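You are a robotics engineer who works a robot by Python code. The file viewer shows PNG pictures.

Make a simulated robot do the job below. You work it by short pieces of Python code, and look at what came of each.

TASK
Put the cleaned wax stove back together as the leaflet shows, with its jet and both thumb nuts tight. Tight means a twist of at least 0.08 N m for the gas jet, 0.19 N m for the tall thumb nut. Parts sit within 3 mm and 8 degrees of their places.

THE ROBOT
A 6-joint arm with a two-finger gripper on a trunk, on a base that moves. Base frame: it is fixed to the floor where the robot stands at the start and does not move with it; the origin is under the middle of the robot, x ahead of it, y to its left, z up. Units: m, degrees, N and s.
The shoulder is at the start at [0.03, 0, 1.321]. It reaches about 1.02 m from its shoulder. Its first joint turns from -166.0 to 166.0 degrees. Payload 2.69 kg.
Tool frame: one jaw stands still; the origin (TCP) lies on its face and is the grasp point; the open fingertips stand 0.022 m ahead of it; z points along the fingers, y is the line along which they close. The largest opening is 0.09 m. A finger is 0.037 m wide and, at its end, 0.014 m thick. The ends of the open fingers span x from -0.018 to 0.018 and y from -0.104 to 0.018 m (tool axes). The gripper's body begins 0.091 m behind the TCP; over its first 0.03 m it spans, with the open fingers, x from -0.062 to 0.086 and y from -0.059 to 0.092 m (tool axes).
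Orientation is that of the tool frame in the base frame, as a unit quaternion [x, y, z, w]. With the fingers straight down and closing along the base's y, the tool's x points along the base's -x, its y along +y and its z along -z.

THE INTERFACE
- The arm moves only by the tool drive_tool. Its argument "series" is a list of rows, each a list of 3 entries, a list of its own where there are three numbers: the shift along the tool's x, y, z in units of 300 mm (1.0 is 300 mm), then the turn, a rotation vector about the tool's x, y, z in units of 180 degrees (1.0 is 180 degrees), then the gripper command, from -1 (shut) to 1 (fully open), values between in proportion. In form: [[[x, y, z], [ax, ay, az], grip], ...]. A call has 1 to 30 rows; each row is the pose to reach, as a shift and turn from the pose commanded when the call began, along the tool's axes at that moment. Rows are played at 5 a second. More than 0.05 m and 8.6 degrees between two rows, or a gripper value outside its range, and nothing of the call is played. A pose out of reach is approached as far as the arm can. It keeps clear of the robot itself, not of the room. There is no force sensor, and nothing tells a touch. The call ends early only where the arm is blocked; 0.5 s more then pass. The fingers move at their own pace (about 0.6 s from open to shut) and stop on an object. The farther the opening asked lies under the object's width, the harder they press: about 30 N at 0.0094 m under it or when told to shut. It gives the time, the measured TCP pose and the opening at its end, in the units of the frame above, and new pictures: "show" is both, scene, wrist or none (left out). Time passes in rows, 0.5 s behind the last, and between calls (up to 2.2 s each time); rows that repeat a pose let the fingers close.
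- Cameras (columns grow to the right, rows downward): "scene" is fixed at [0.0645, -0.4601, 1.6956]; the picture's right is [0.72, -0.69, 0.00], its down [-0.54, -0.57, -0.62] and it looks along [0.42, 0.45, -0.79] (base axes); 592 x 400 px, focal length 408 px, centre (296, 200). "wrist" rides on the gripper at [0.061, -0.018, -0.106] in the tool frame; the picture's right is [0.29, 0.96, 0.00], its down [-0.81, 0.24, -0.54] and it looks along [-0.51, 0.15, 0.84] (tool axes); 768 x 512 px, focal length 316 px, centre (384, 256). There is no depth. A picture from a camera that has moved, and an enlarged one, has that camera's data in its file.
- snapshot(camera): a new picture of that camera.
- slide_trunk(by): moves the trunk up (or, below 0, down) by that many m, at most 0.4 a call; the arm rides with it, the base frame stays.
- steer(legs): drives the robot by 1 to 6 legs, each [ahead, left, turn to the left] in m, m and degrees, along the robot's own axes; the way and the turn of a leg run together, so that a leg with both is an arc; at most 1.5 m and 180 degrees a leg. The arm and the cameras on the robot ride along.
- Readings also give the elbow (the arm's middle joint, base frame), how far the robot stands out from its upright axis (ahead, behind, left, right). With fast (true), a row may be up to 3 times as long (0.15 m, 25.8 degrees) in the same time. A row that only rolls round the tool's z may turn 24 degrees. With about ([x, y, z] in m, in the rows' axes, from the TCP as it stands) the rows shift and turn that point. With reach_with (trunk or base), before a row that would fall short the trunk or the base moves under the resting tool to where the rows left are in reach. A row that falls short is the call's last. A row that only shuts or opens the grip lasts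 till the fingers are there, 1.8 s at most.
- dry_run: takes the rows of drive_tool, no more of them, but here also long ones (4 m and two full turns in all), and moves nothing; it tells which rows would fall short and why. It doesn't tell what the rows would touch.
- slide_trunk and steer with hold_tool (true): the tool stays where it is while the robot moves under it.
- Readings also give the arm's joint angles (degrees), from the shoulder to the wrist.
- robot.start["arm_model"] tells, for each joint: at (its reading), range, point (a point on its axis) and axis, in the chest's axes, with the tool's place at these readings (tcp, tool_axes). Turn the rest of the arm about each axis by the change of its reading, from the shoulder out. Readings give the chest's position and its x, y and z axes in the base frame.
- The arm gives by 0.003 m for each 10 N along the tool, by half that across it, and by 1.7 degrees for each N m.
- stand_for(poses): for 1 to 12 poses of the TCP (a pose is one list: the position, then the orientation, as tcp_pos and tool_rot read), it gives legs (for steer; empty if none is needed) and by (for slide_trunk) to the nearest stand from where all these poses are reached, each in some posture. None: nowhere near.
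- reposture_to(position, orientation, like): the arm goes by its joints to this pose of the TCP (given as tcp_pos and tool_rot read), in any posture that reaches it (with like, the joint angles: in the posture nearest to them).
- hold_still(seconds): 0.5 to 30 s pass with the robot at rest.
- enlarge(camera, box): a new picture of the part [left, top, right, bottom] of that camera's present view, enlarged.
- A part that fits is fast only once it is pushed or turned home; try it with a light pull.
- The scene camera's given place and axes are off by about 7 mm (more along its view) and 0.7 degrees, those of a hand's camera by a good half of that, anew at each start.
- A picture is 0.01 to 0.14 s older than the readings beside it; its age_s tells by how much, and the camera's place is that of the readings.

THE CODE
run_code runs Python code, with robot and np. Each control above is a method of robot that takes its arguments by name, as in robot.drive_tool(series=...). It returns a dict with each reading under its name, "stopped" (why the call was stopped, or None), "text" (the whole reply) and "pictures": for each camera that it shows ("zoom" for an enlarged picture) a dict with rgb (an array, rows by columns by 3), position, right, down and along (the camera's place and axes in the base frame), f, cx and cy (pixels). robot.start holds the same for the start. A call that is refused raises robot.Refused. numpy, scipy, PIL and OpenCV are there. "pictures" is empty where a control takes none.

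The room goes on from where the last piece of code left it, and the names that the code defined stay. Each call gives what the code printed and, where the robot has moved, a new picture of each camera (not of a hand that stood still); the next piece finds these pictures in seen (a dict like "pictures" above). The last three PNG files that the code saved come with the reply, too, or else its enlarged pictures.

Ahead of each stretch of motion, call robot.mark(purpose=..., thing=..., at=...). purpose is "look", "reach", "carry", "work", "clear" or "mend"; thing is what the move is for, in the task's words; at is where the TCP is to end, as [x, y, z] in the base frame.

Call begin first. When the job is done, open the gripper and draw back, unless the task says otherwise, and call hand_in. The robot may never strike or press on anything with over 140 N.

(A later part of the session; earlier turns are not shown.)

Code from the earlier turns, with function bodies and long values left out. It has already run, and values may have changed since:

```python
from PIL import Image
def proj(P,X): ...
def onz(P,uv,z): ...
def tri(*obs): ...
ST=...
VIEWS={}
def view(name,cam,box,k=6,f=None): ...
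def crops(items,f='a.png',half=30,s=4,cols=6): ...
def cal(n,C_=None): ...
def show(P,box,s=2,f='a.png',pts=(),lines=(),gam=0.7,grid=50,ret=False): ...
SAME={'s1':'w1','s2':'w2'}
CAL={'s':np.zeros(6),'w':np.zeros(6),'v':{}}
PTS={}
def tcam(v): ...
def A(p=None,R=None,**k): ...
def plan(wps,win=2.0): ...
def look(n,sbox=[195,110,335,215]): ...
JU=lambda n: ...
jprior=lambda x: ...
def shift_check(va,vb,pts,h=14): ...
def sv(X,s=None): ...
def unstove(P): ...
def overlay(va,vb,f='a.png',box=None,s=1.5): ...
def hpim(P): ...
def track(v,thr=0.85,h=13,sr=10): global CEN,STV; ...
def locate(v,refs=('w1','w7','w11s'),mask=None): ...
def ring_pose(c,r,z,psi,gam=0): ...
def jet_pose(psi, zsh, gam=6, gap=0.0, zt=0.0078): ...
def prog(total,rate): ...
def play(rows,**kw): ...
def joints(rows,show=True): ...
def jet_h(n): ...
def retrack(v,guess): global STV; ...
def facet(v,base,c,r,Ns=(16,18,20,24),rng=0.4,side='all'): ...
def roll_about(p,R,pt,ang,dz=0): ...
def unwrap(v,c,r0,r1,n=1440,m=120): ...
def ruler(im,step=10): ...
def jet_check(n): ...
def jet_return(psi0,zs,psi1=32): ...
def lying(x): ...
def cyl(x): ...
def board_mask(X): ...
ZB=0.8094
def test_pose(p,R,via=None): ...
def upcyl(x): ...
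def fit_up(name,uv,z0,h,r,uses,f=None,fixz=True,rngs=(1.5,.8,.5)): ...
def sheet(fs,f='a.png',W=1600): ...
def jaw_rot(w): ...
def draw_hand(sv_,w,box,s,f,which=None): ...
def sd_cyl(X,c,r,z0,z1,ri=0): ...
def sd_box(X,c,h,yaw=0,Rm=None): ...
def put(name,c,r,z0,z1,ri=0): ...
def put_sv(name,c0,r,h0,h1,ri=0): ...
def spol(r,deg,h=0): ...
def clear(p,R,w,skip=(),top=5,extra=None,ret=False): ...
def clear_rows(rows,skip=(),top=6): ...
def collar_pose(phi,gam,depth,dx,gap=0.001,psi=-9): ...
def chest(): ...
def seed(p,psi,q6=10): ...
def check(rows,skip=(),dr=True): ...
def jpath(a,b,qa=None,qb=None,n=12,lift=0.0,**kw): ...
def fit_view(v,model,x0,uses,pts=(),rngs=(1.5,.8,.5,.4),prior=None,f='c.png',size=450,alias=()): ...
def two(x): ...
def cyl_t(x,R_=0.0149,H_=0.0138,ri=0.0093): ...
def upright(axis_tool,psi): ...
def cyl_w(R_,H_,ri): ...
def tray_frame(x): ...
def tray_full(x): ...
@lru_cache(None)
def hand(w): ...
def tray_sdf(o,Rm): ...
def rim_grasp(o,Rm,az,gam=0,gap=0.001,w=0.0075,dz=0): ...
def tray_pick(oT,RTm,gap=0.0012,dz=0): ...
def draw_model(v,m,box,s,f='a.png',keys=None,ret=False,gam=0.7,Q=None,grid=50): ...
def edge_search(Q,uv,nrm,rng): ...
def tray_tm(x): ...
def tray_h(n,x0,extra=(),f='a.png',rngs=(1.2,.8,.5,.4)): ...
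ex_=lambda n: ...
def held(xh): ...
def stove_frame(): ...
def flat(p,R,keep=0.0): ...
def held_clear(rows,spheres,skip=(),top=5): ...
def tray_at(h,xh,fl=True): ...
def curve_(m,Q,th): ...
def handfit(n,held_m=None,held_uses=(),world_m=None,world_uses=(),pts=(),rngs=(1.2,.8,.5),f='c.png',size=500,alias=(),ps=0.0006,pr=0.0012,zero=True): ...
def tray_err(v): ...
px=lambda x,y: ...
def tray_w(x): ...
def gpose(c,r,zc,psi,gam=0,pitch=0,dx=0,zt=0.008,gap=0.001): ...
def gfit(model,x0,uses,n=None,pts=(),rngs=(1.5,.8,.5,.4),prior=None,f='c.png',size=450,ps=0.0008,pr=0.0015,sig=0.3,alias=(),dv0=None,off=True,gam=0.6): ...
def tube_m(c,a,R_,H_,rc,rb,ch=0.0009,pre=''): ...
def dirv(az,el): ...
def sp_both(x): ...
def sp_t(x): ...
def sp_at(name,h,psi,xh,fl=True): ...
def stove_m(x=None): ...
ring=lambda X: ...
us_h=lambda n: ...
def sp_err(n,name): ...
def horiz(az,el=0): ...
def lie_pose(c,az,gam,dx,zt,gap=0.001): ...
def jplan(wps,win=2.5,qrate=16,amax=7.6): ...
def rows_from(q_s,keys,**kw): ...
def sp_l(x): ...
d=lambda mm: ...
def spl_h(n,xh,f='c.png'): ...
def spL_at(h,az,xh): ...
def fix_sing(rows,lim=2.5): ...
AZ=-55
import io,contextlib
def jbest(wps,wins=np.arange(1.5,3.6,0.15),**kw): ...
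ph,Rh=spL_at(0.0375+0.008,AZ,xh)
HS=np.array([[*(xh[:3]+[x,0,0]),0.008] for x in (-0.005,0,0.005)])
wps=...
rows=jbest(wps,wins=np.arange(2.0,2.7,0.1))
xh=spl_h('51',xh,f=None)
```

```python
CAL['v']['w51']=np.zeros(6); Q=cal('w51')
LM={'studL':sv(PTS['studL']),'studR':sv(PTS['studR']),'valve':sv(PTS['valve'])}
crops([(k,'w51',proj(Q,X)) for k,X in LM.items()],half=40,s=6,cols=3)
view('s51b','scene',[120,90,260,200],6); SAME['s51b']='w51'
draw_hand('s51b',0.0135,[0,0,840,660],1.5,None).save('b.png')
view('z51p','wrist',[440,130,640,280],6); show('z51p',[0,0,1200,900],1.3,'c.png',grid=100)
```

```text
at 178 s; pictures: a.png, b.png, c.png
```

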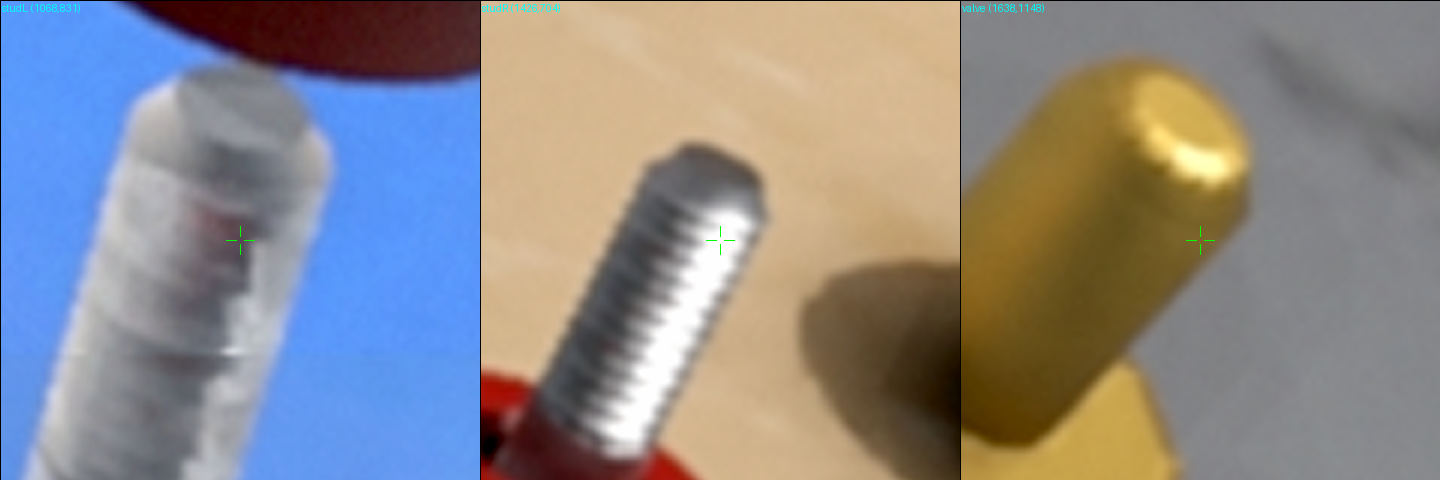

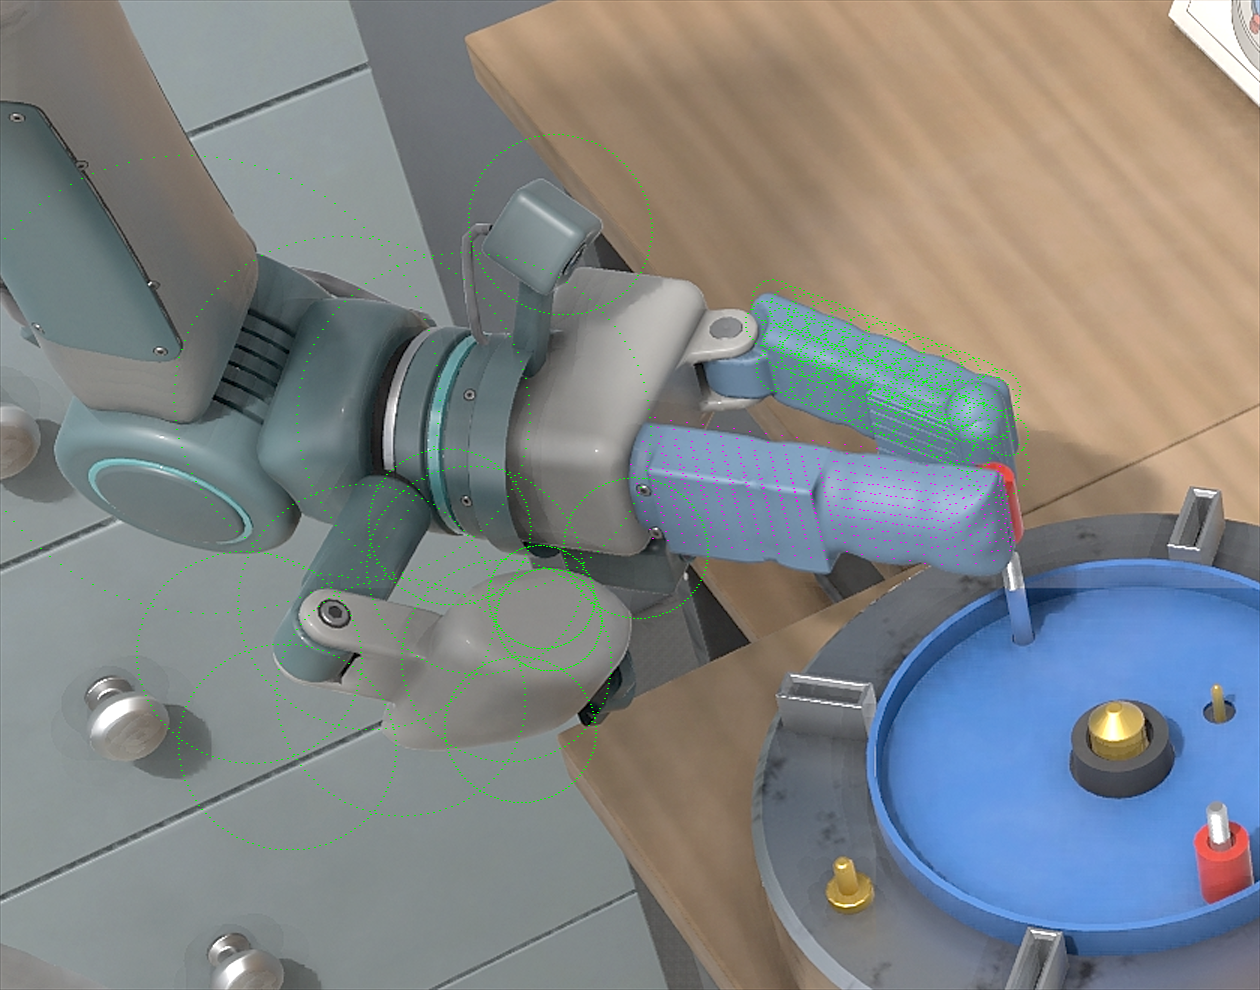

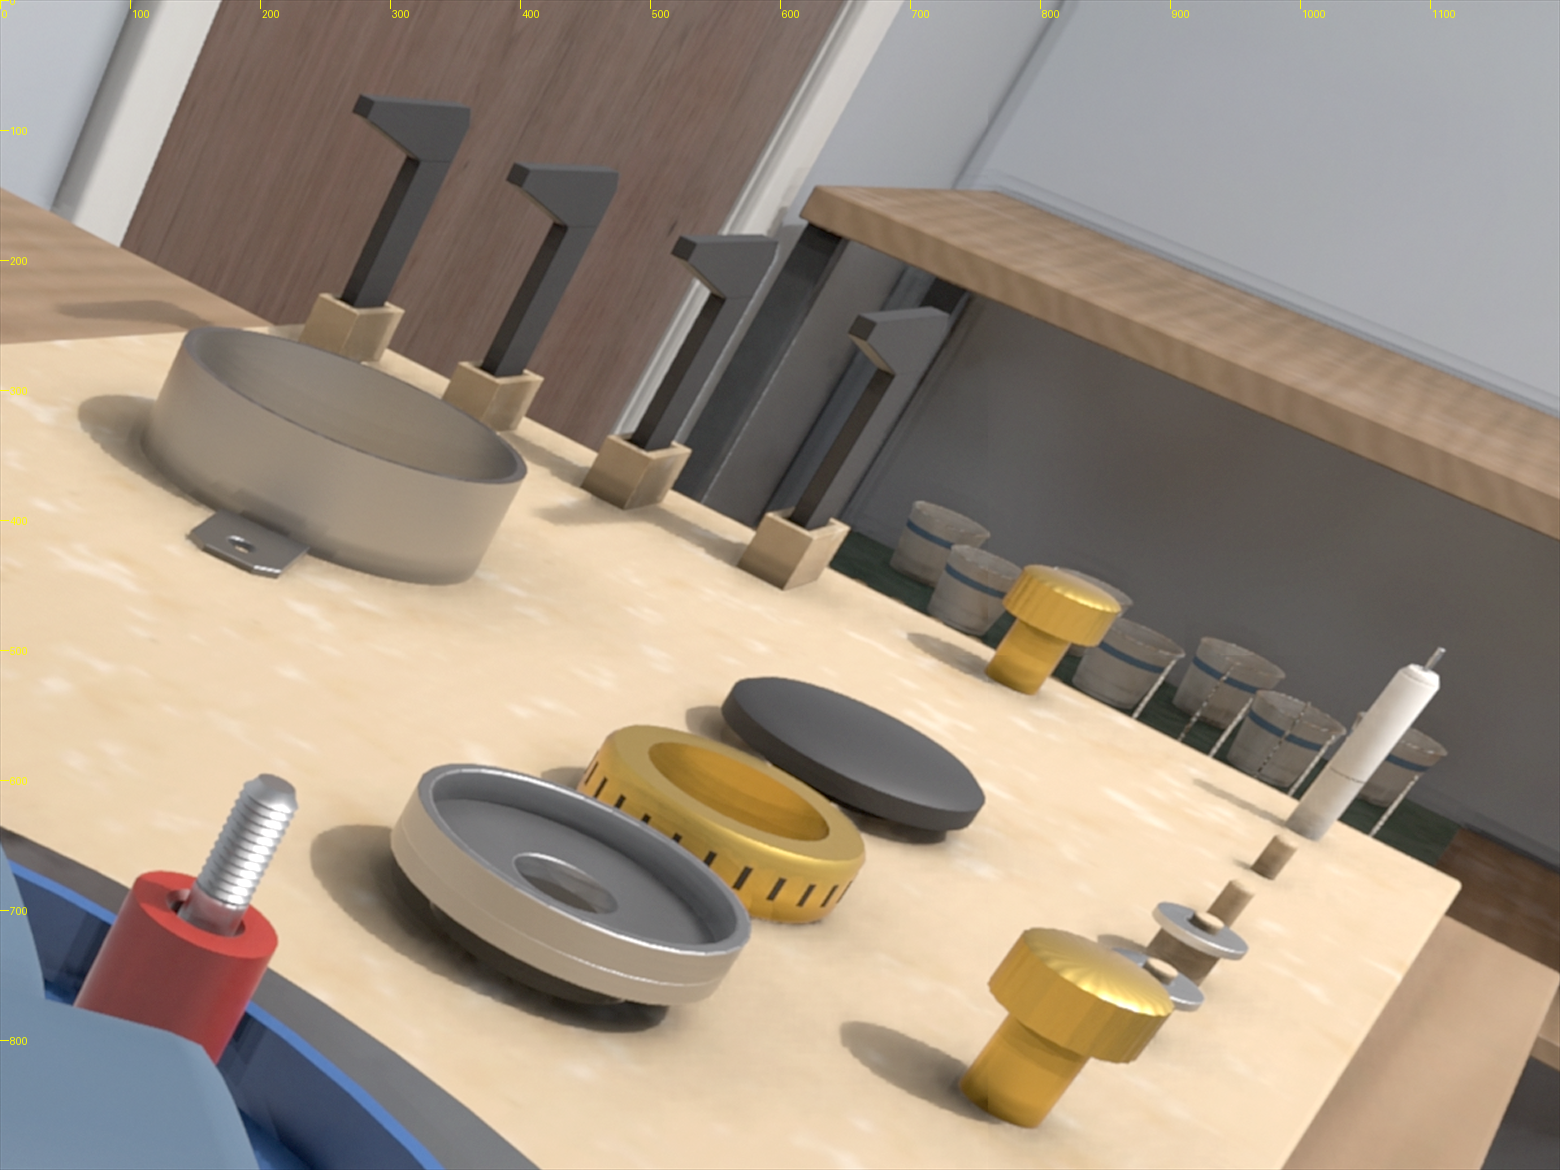

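```python
CAL['v']['w51']=np.zeros(6); Q=cal('w51')
offs={'studL':(242,105),'studR':(715-480,164),'valve':(1185-960,114)}
pts=[('w51',LM[k],proj(Q,LM[k])+(np.array(o)-240)/6) for k,o in offs.items()]
def mixm(x): return {**stove_m(),**{'h'+k:v for k,v in sp_l(xh).items()}}
VIEWS['z51p']['cmd']=VIEWS['w51']['cmd']; SAME['s51']='w51'
gfit(mixm,[0.],[('w51','studL','all')],'51',pts=pts,dv0=[0,0,-0.0035,0,0,0],ps=0.003,pr=0.004,prior=lambda x:x,alias=('z51p','z51'),f=None)
p,R=cal('w51')['tool']; print('bottom - stud top',((p+R@sp_l(xh)['bot'][0]-sv(PTS['studL']))*1000).round(2),'axis',R@dirv(xh[3],xh[4]))
m_=sp_l(xh); Q=tcam('s51'); ls=[curve_(m_['side'],Q,np.r_[1+np.linspace(0,1,30),-1-np.linspace(0,1,30)]),curve_(m_['top'],Q,np.linspace(0,6.28,60)),curve_(m_['bot'],Q,np.linspace(0,6.28,60)),curve_(stove_m()['studL'],cal('s51'),np.r_[1+np.linspace(0,1,30),-1-np.linspace(0,1,30)])]
show('s51',[320,230,430,380],7,'a.png',lines=ls)
```

```text
fit [0.] res 0.019 dv [-2.17  1.72 -2.53] [-0.1  -0.    0.08]
  pts [[-0.0, 0.0], [0.0, -0.0], [0.0, -0.0]]
OFF [-0.7   0.15 -2.32] [-0.13 -0.18 -0.02]
bottom - stud top [-0.79  1.79  8.41] axis [-0.0085  0.0026  1.    ]
at 178 s; pictures: a.png
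```

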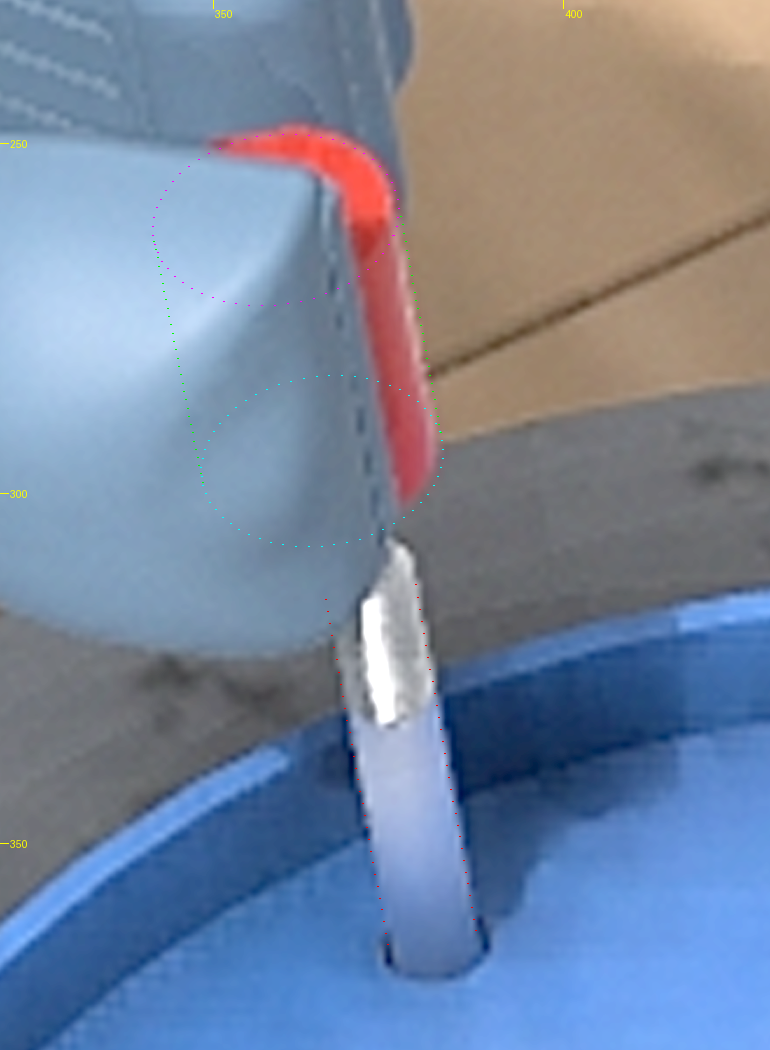

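```python
def sp2(h):
    p,R=spL_at(h,AZ,xh); return p+np.array([0.0002,-0.0002,0]),R
rows=plan([A(*sp2(0.041),n=1.5),A(*sp2(0.031),v=0.004),A(*sp2(0.024),v=0.006)]); check(rows,dr=False); play(rows)
xh2=spl_h('52',xh,f=None); view('s52','scene',[170,100,310,215],6); track('s52')
a=show('w52',[900,560,1300,1060],2,ret=True); b=show('s52',[280,220,480,420],5,ret=True)
out=Image.new('RGB',(1800,1000)); out.paste(a,(0,0)); out.paste(b,(800,0)); out.save('a.png')
```

```text
8 rows; q min [-55.  93.   0.  66. -71.  96. -17.] max [-55.  96.   0.  69. -71.  96. -17.] end [-55.  96.   0.  66. -71.  96. -17.] max step [0. 1. 0. 1. 0. 0. 0.] err 0.0
path: studL/edge 2.0 @6  trayw/tip 12.2 @7  sock1/fixed 16.7 @7  trayf/tip 22.2 @7  stove/tip 24.1 @7  table/box 24.3 @7
t 179.4 tcp [0.4844 0.2605 0.8922] yaw 124.9 open 0.0135 | meas-cmd mm [-0.8 -2.   1.3] deg [ 0.05 -0.37 -0.11] q [-55.1, 96.0, 0.0, 66.0, -70.7, 95.9, -16.7] 
fit [-0.0088 -0.0078  0.0148  0.006  -0.0029] res 0.020
[ 0.3413 -0.1666]
stove shift mm [-10.98 -18.26] turn deg -1.22 33 feat, res 0.15
at 179 s; pictures: scene, wrist, a.png
```

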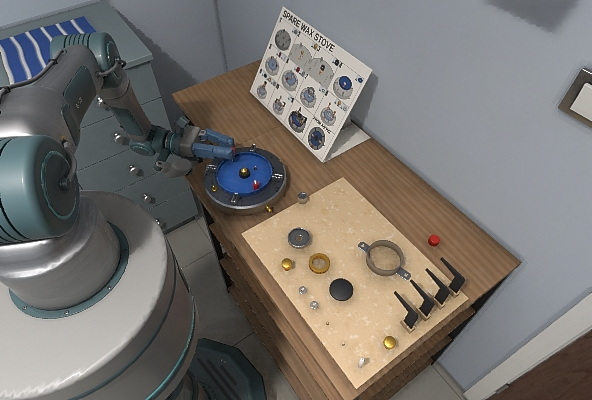

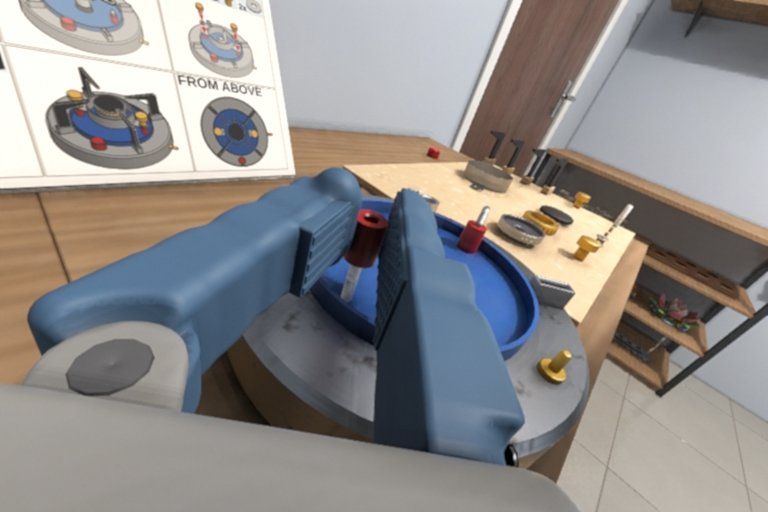

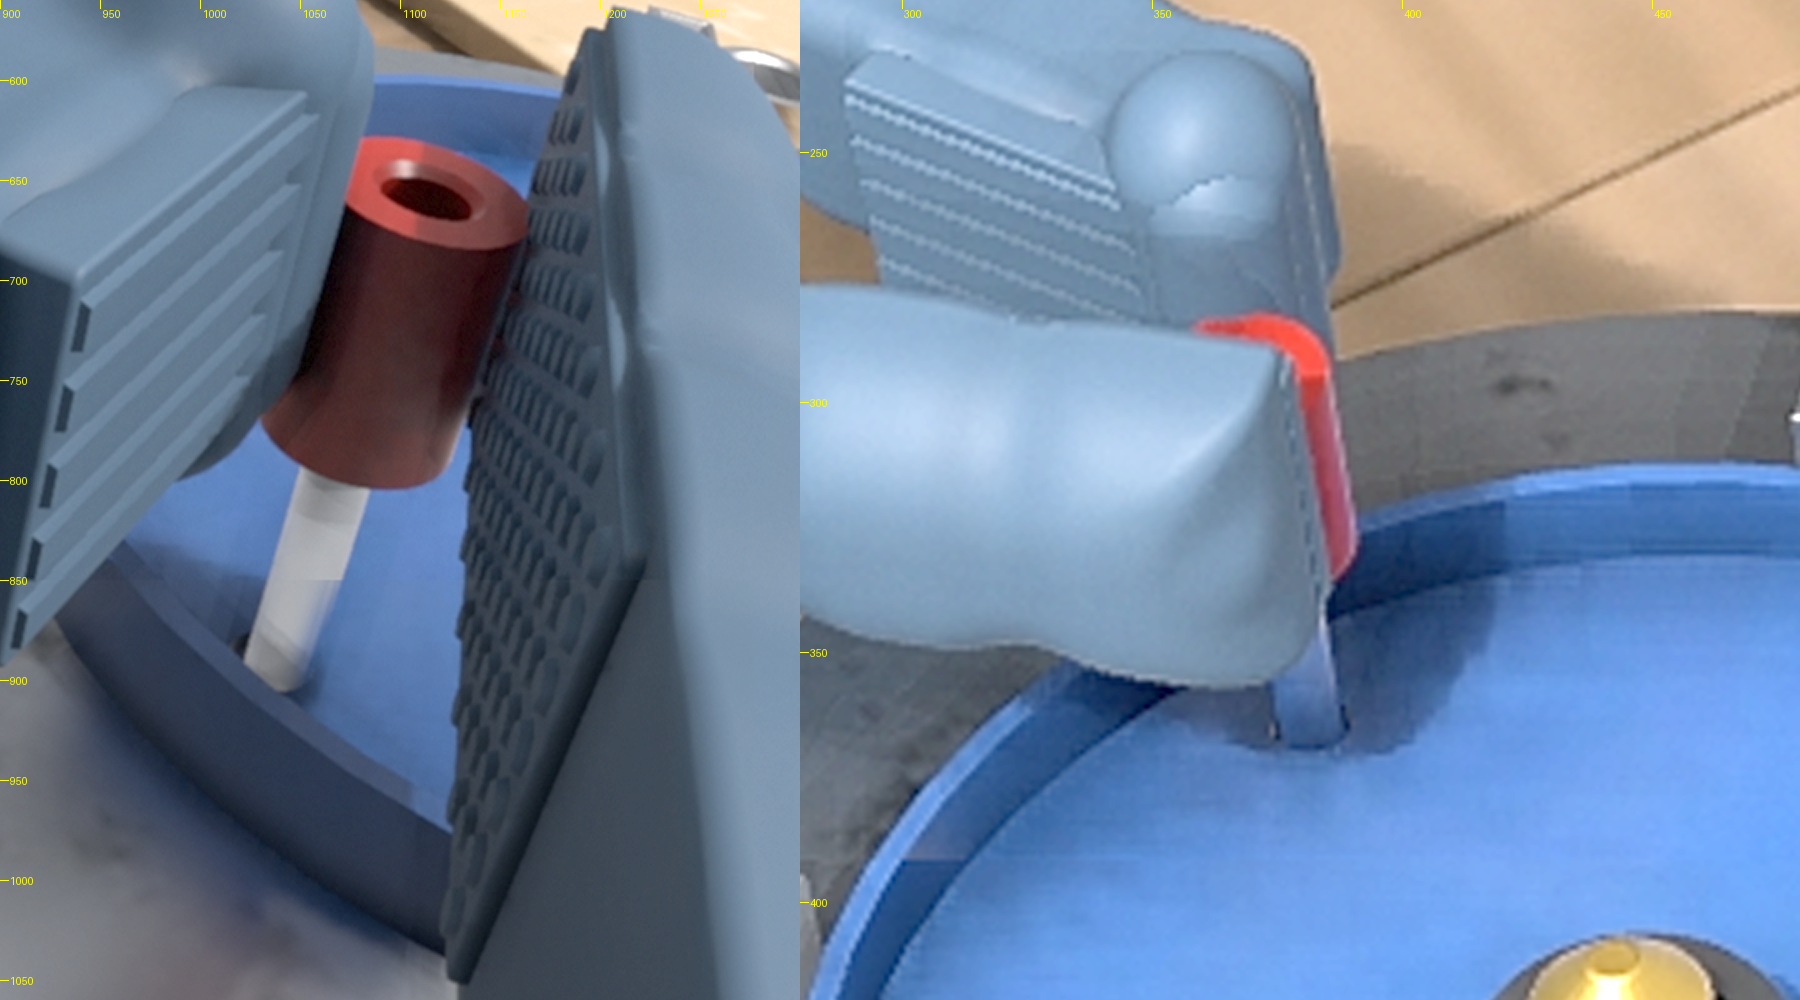

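```python
rows=plan([dict(p=ST['p']+[0.0003,0.0002,-0.0118],v=0.006)]); play(rows)
robot.mark(purpose='clear',thing='spacer',at=[0.47,0.28,0.93])
p1=ST['p']+ST['R'][:,1]*0.0015
play([(ST['p'],ST['R'],0.021),(p1,ST['R'],0.021)])
look('53',[170,100,310,215]); track('s53')
a=show('w53',[900,560,1300,1060],2,ret=True); b=show('s53',[280,220,480,420],5,ret=True)
out=Image.new('RGB',(1800,1000)); out.paste(a,(0,0)); out.paste(b,(800,0)); out.save('a.png')
put_sv('spL',PTS['studL'],0.008,0.002,0.024)
```

```text
t 180.5 tcp [0.484  0.2609 0.879 ] yaw 125.0 open 0.0135 | meas-cmd mm [-1.5 -1.8 -0.1] deg [-0.06 -0.4   0.  ] q [-55.1, 98.0, 0.0, 63.4, -70.7, 96.1, -17.2] 
t 181.6 tcp [0.4842 0.2589 0.879 ] yaw 125.0 open 0.0206 | meas-cmd mm [-0.1 -3.  -0.2] deg [-0.03 -0.33 -0.04] q [-55.1, 97.8, 0.0, 63.9, -70.7, 95.9, -17.0] 
stove shift mm [-10.98 -18.29] turn deg -1.23 33 feat, res 0.18
at 182 s; pictures: scene, wrist, a.png
```

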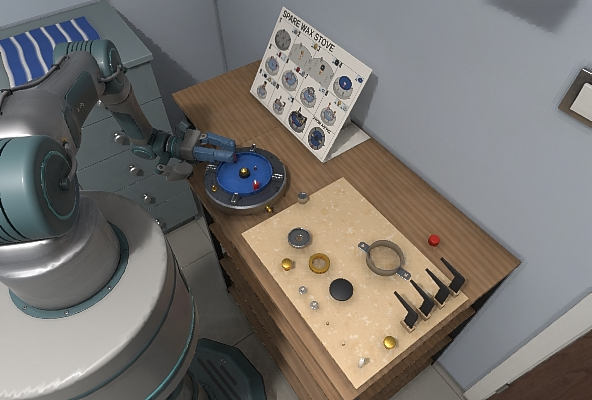

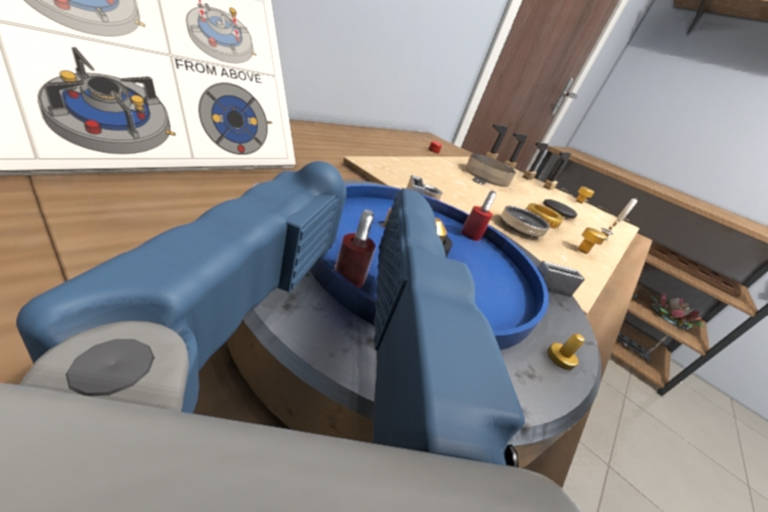

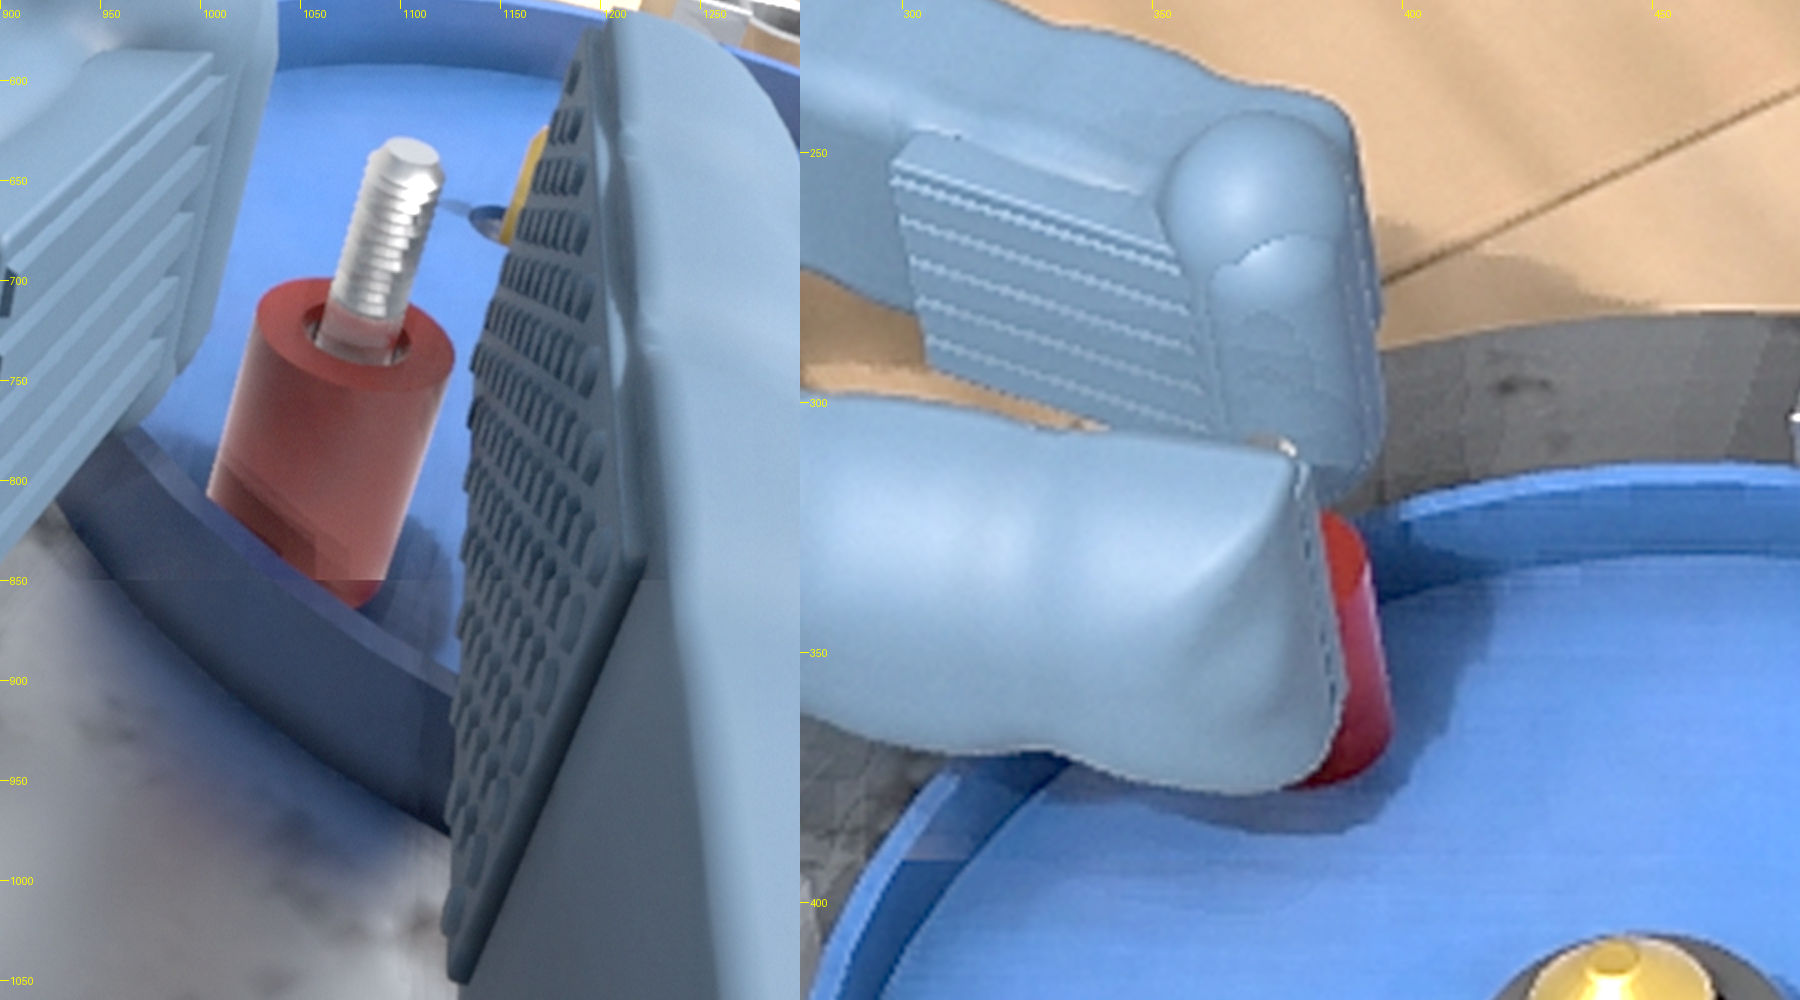

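```python
view('m2','scene',[330,220,480,385],6)
show('m2',[0,0,900,990],1.4,'a.png',grid=50)
a=show('z51p',[960,480,1140,660],5,ret=True,grid=20); b=show('m2',[140,780,280,920],6.4,ret=True,grid=20,gam=1.5)
out=Image.new('RGB',(1800,900)); out.paste(a,(0,0)); out.paste(b,(900,0)); out.save('b.png')
show('w50',[0,680,400,1080],2.5,'c.png',gam=1.5)
```

```text
at 182 s; pictures: a.png, b.png, c.png
```

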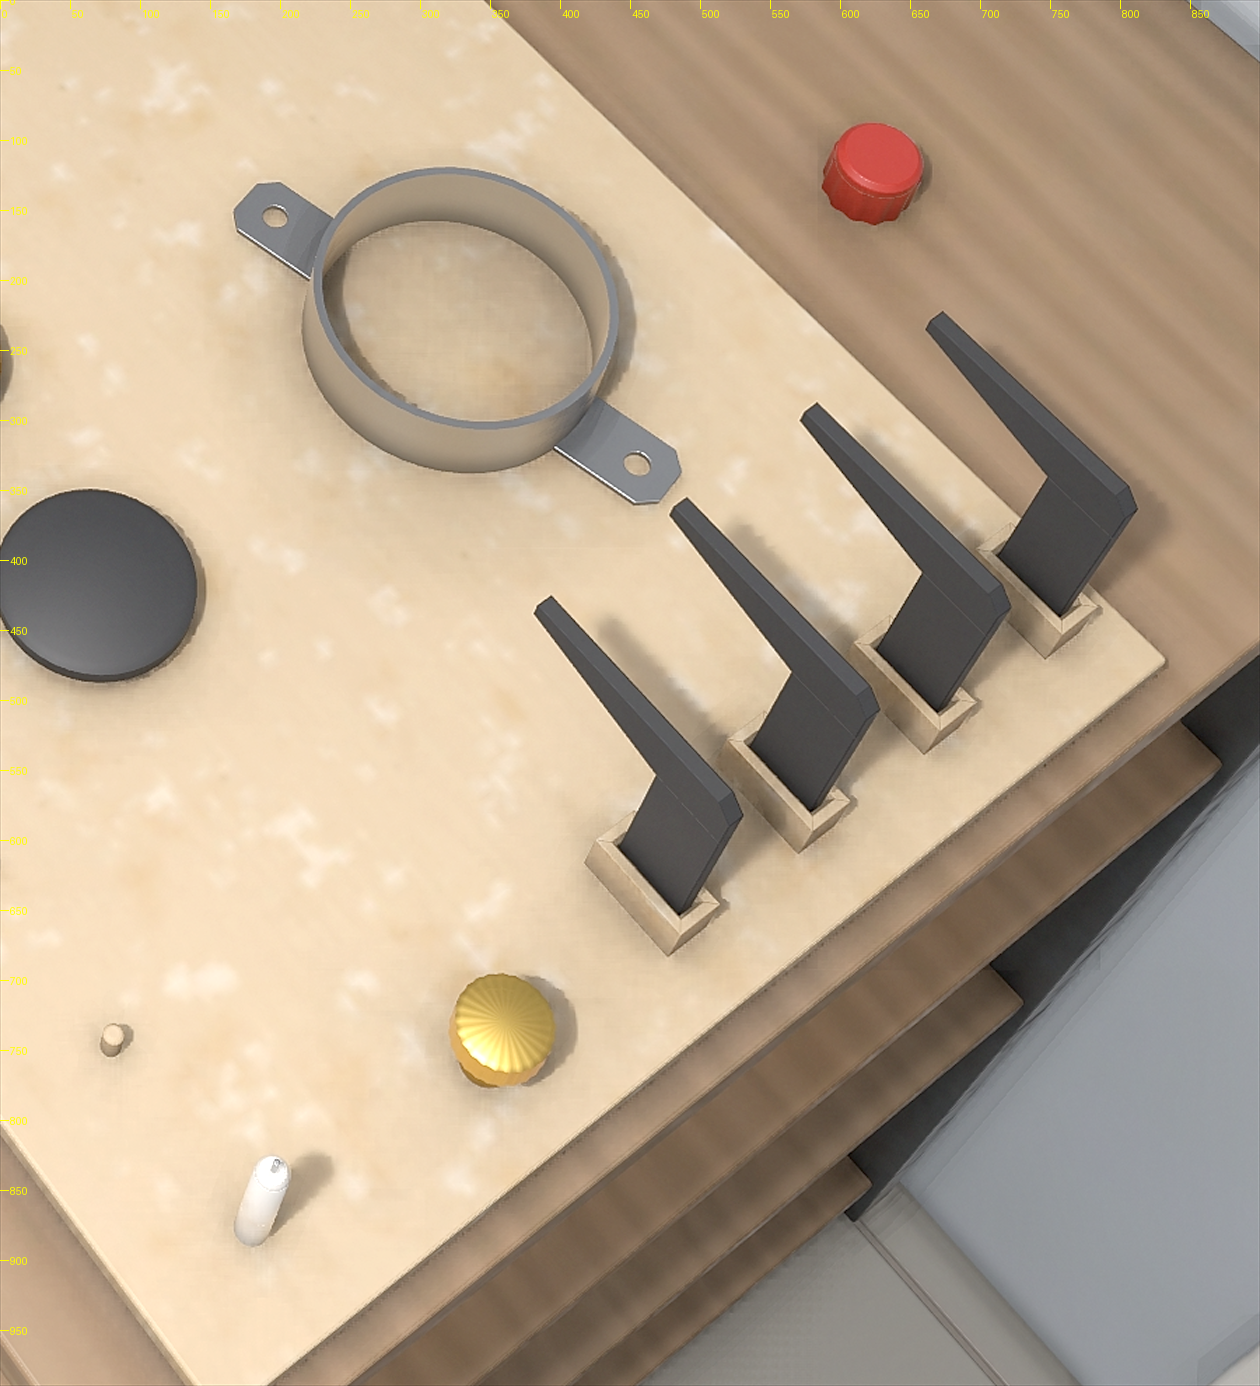

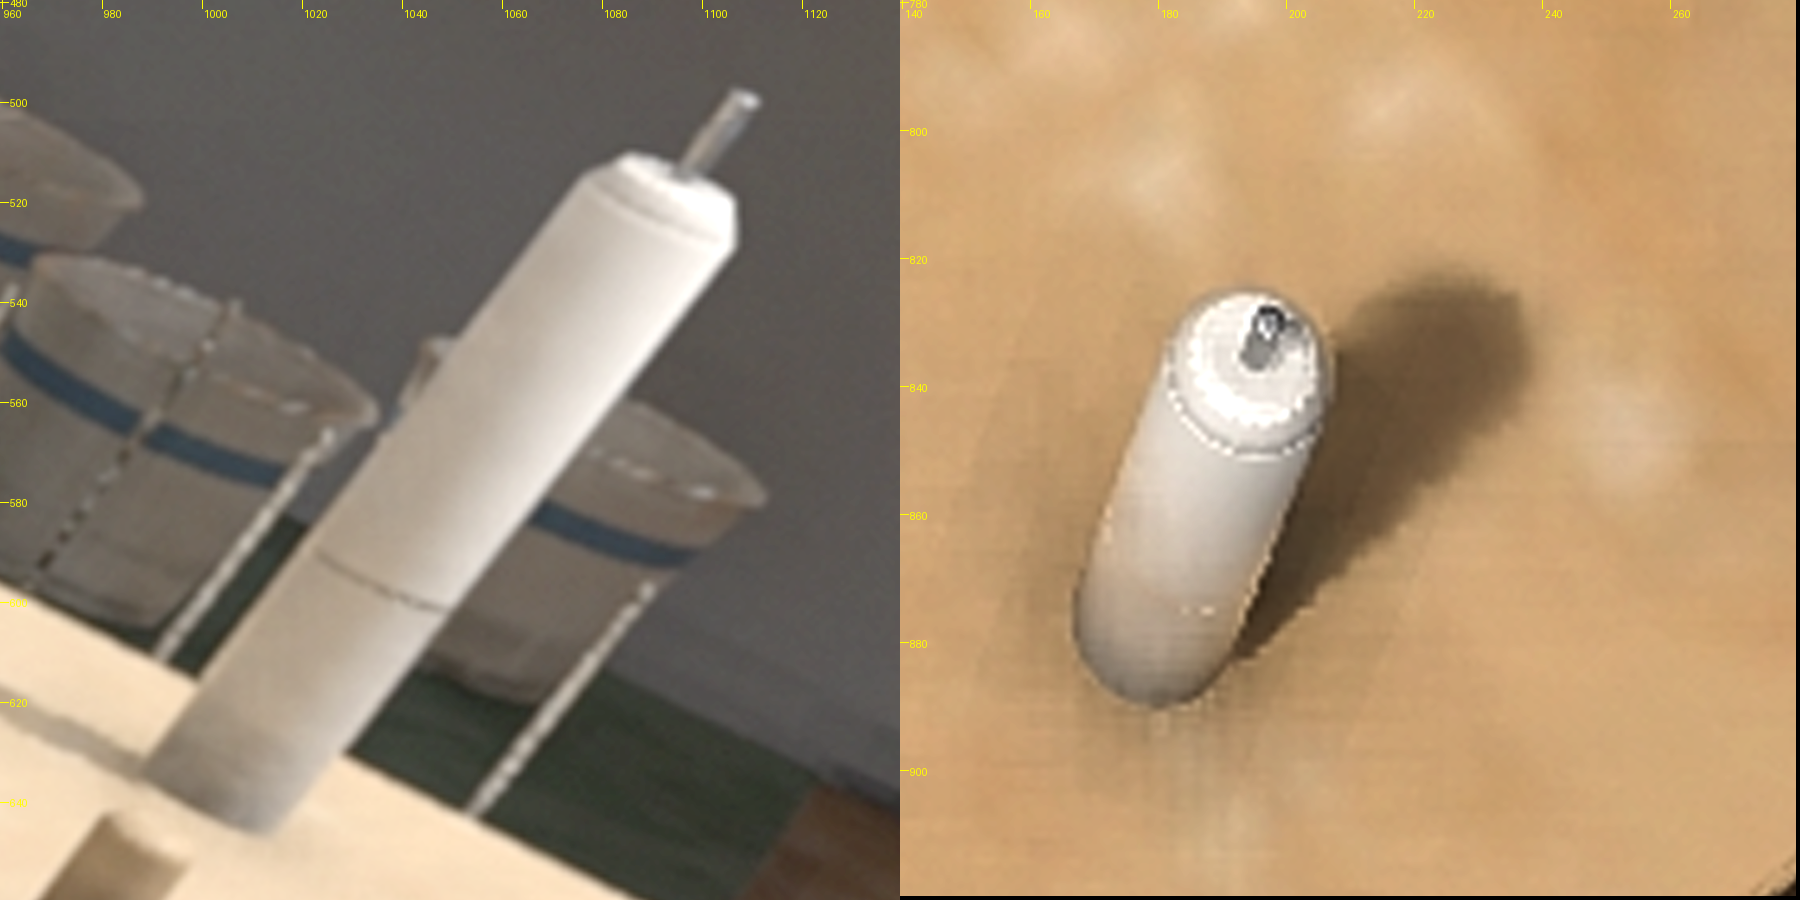

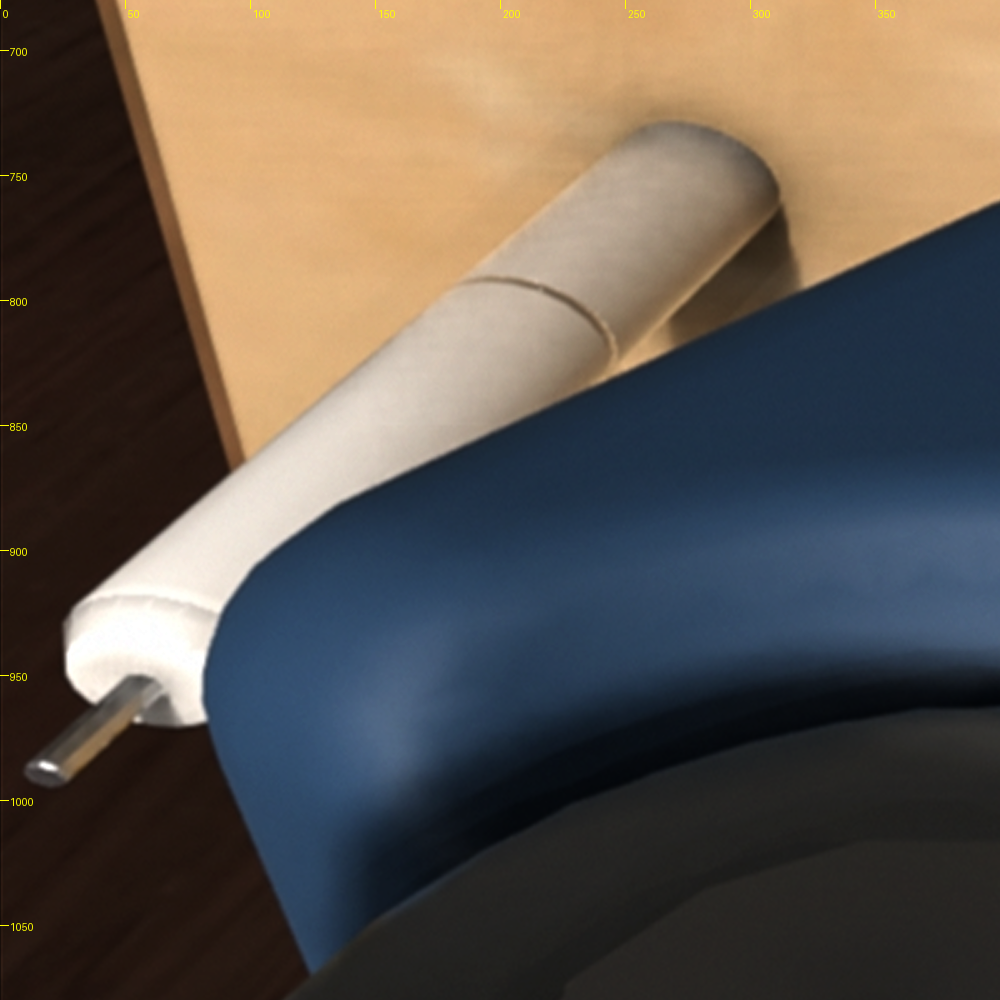

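```python
CAL['v']['w50']=CAL['v']['w47'].copy(); Zp,M2,W50=cal('z51p'),cal('m2'),cal('w50')
print('tip',tri((Zp,(1108.5,499.3)),(M2,(197.3,829.8)),(W50,(18.5,988))))
print('top',tri((Zp,(1096,515)),(M2,(195.2,835.3)),(W50,(57,956))))
print('base',onz(M2,(179.7,877.5),ZB),onz(Zp,(1001,640),ZB))
a=show('z51p',[220,50,760,470],3,ret=True,grid=20); a.save('a.png')
show('m2',[360,200,840,700],2.8,'b.png',grid=20)
```

```text
tip (array([ 0.3407, -0.3609,  0.8611]), [0.43, 0.47, 0.53])
top (array([ 0.3408, -0.3608,  0.8555]), [0.4, 0.42, 0.48])
base [ 0.3412 -0.3615  0.8094] [ 0.34   -0.3621  0.8094]
at 182 s; pictures: a.png, b.png
```

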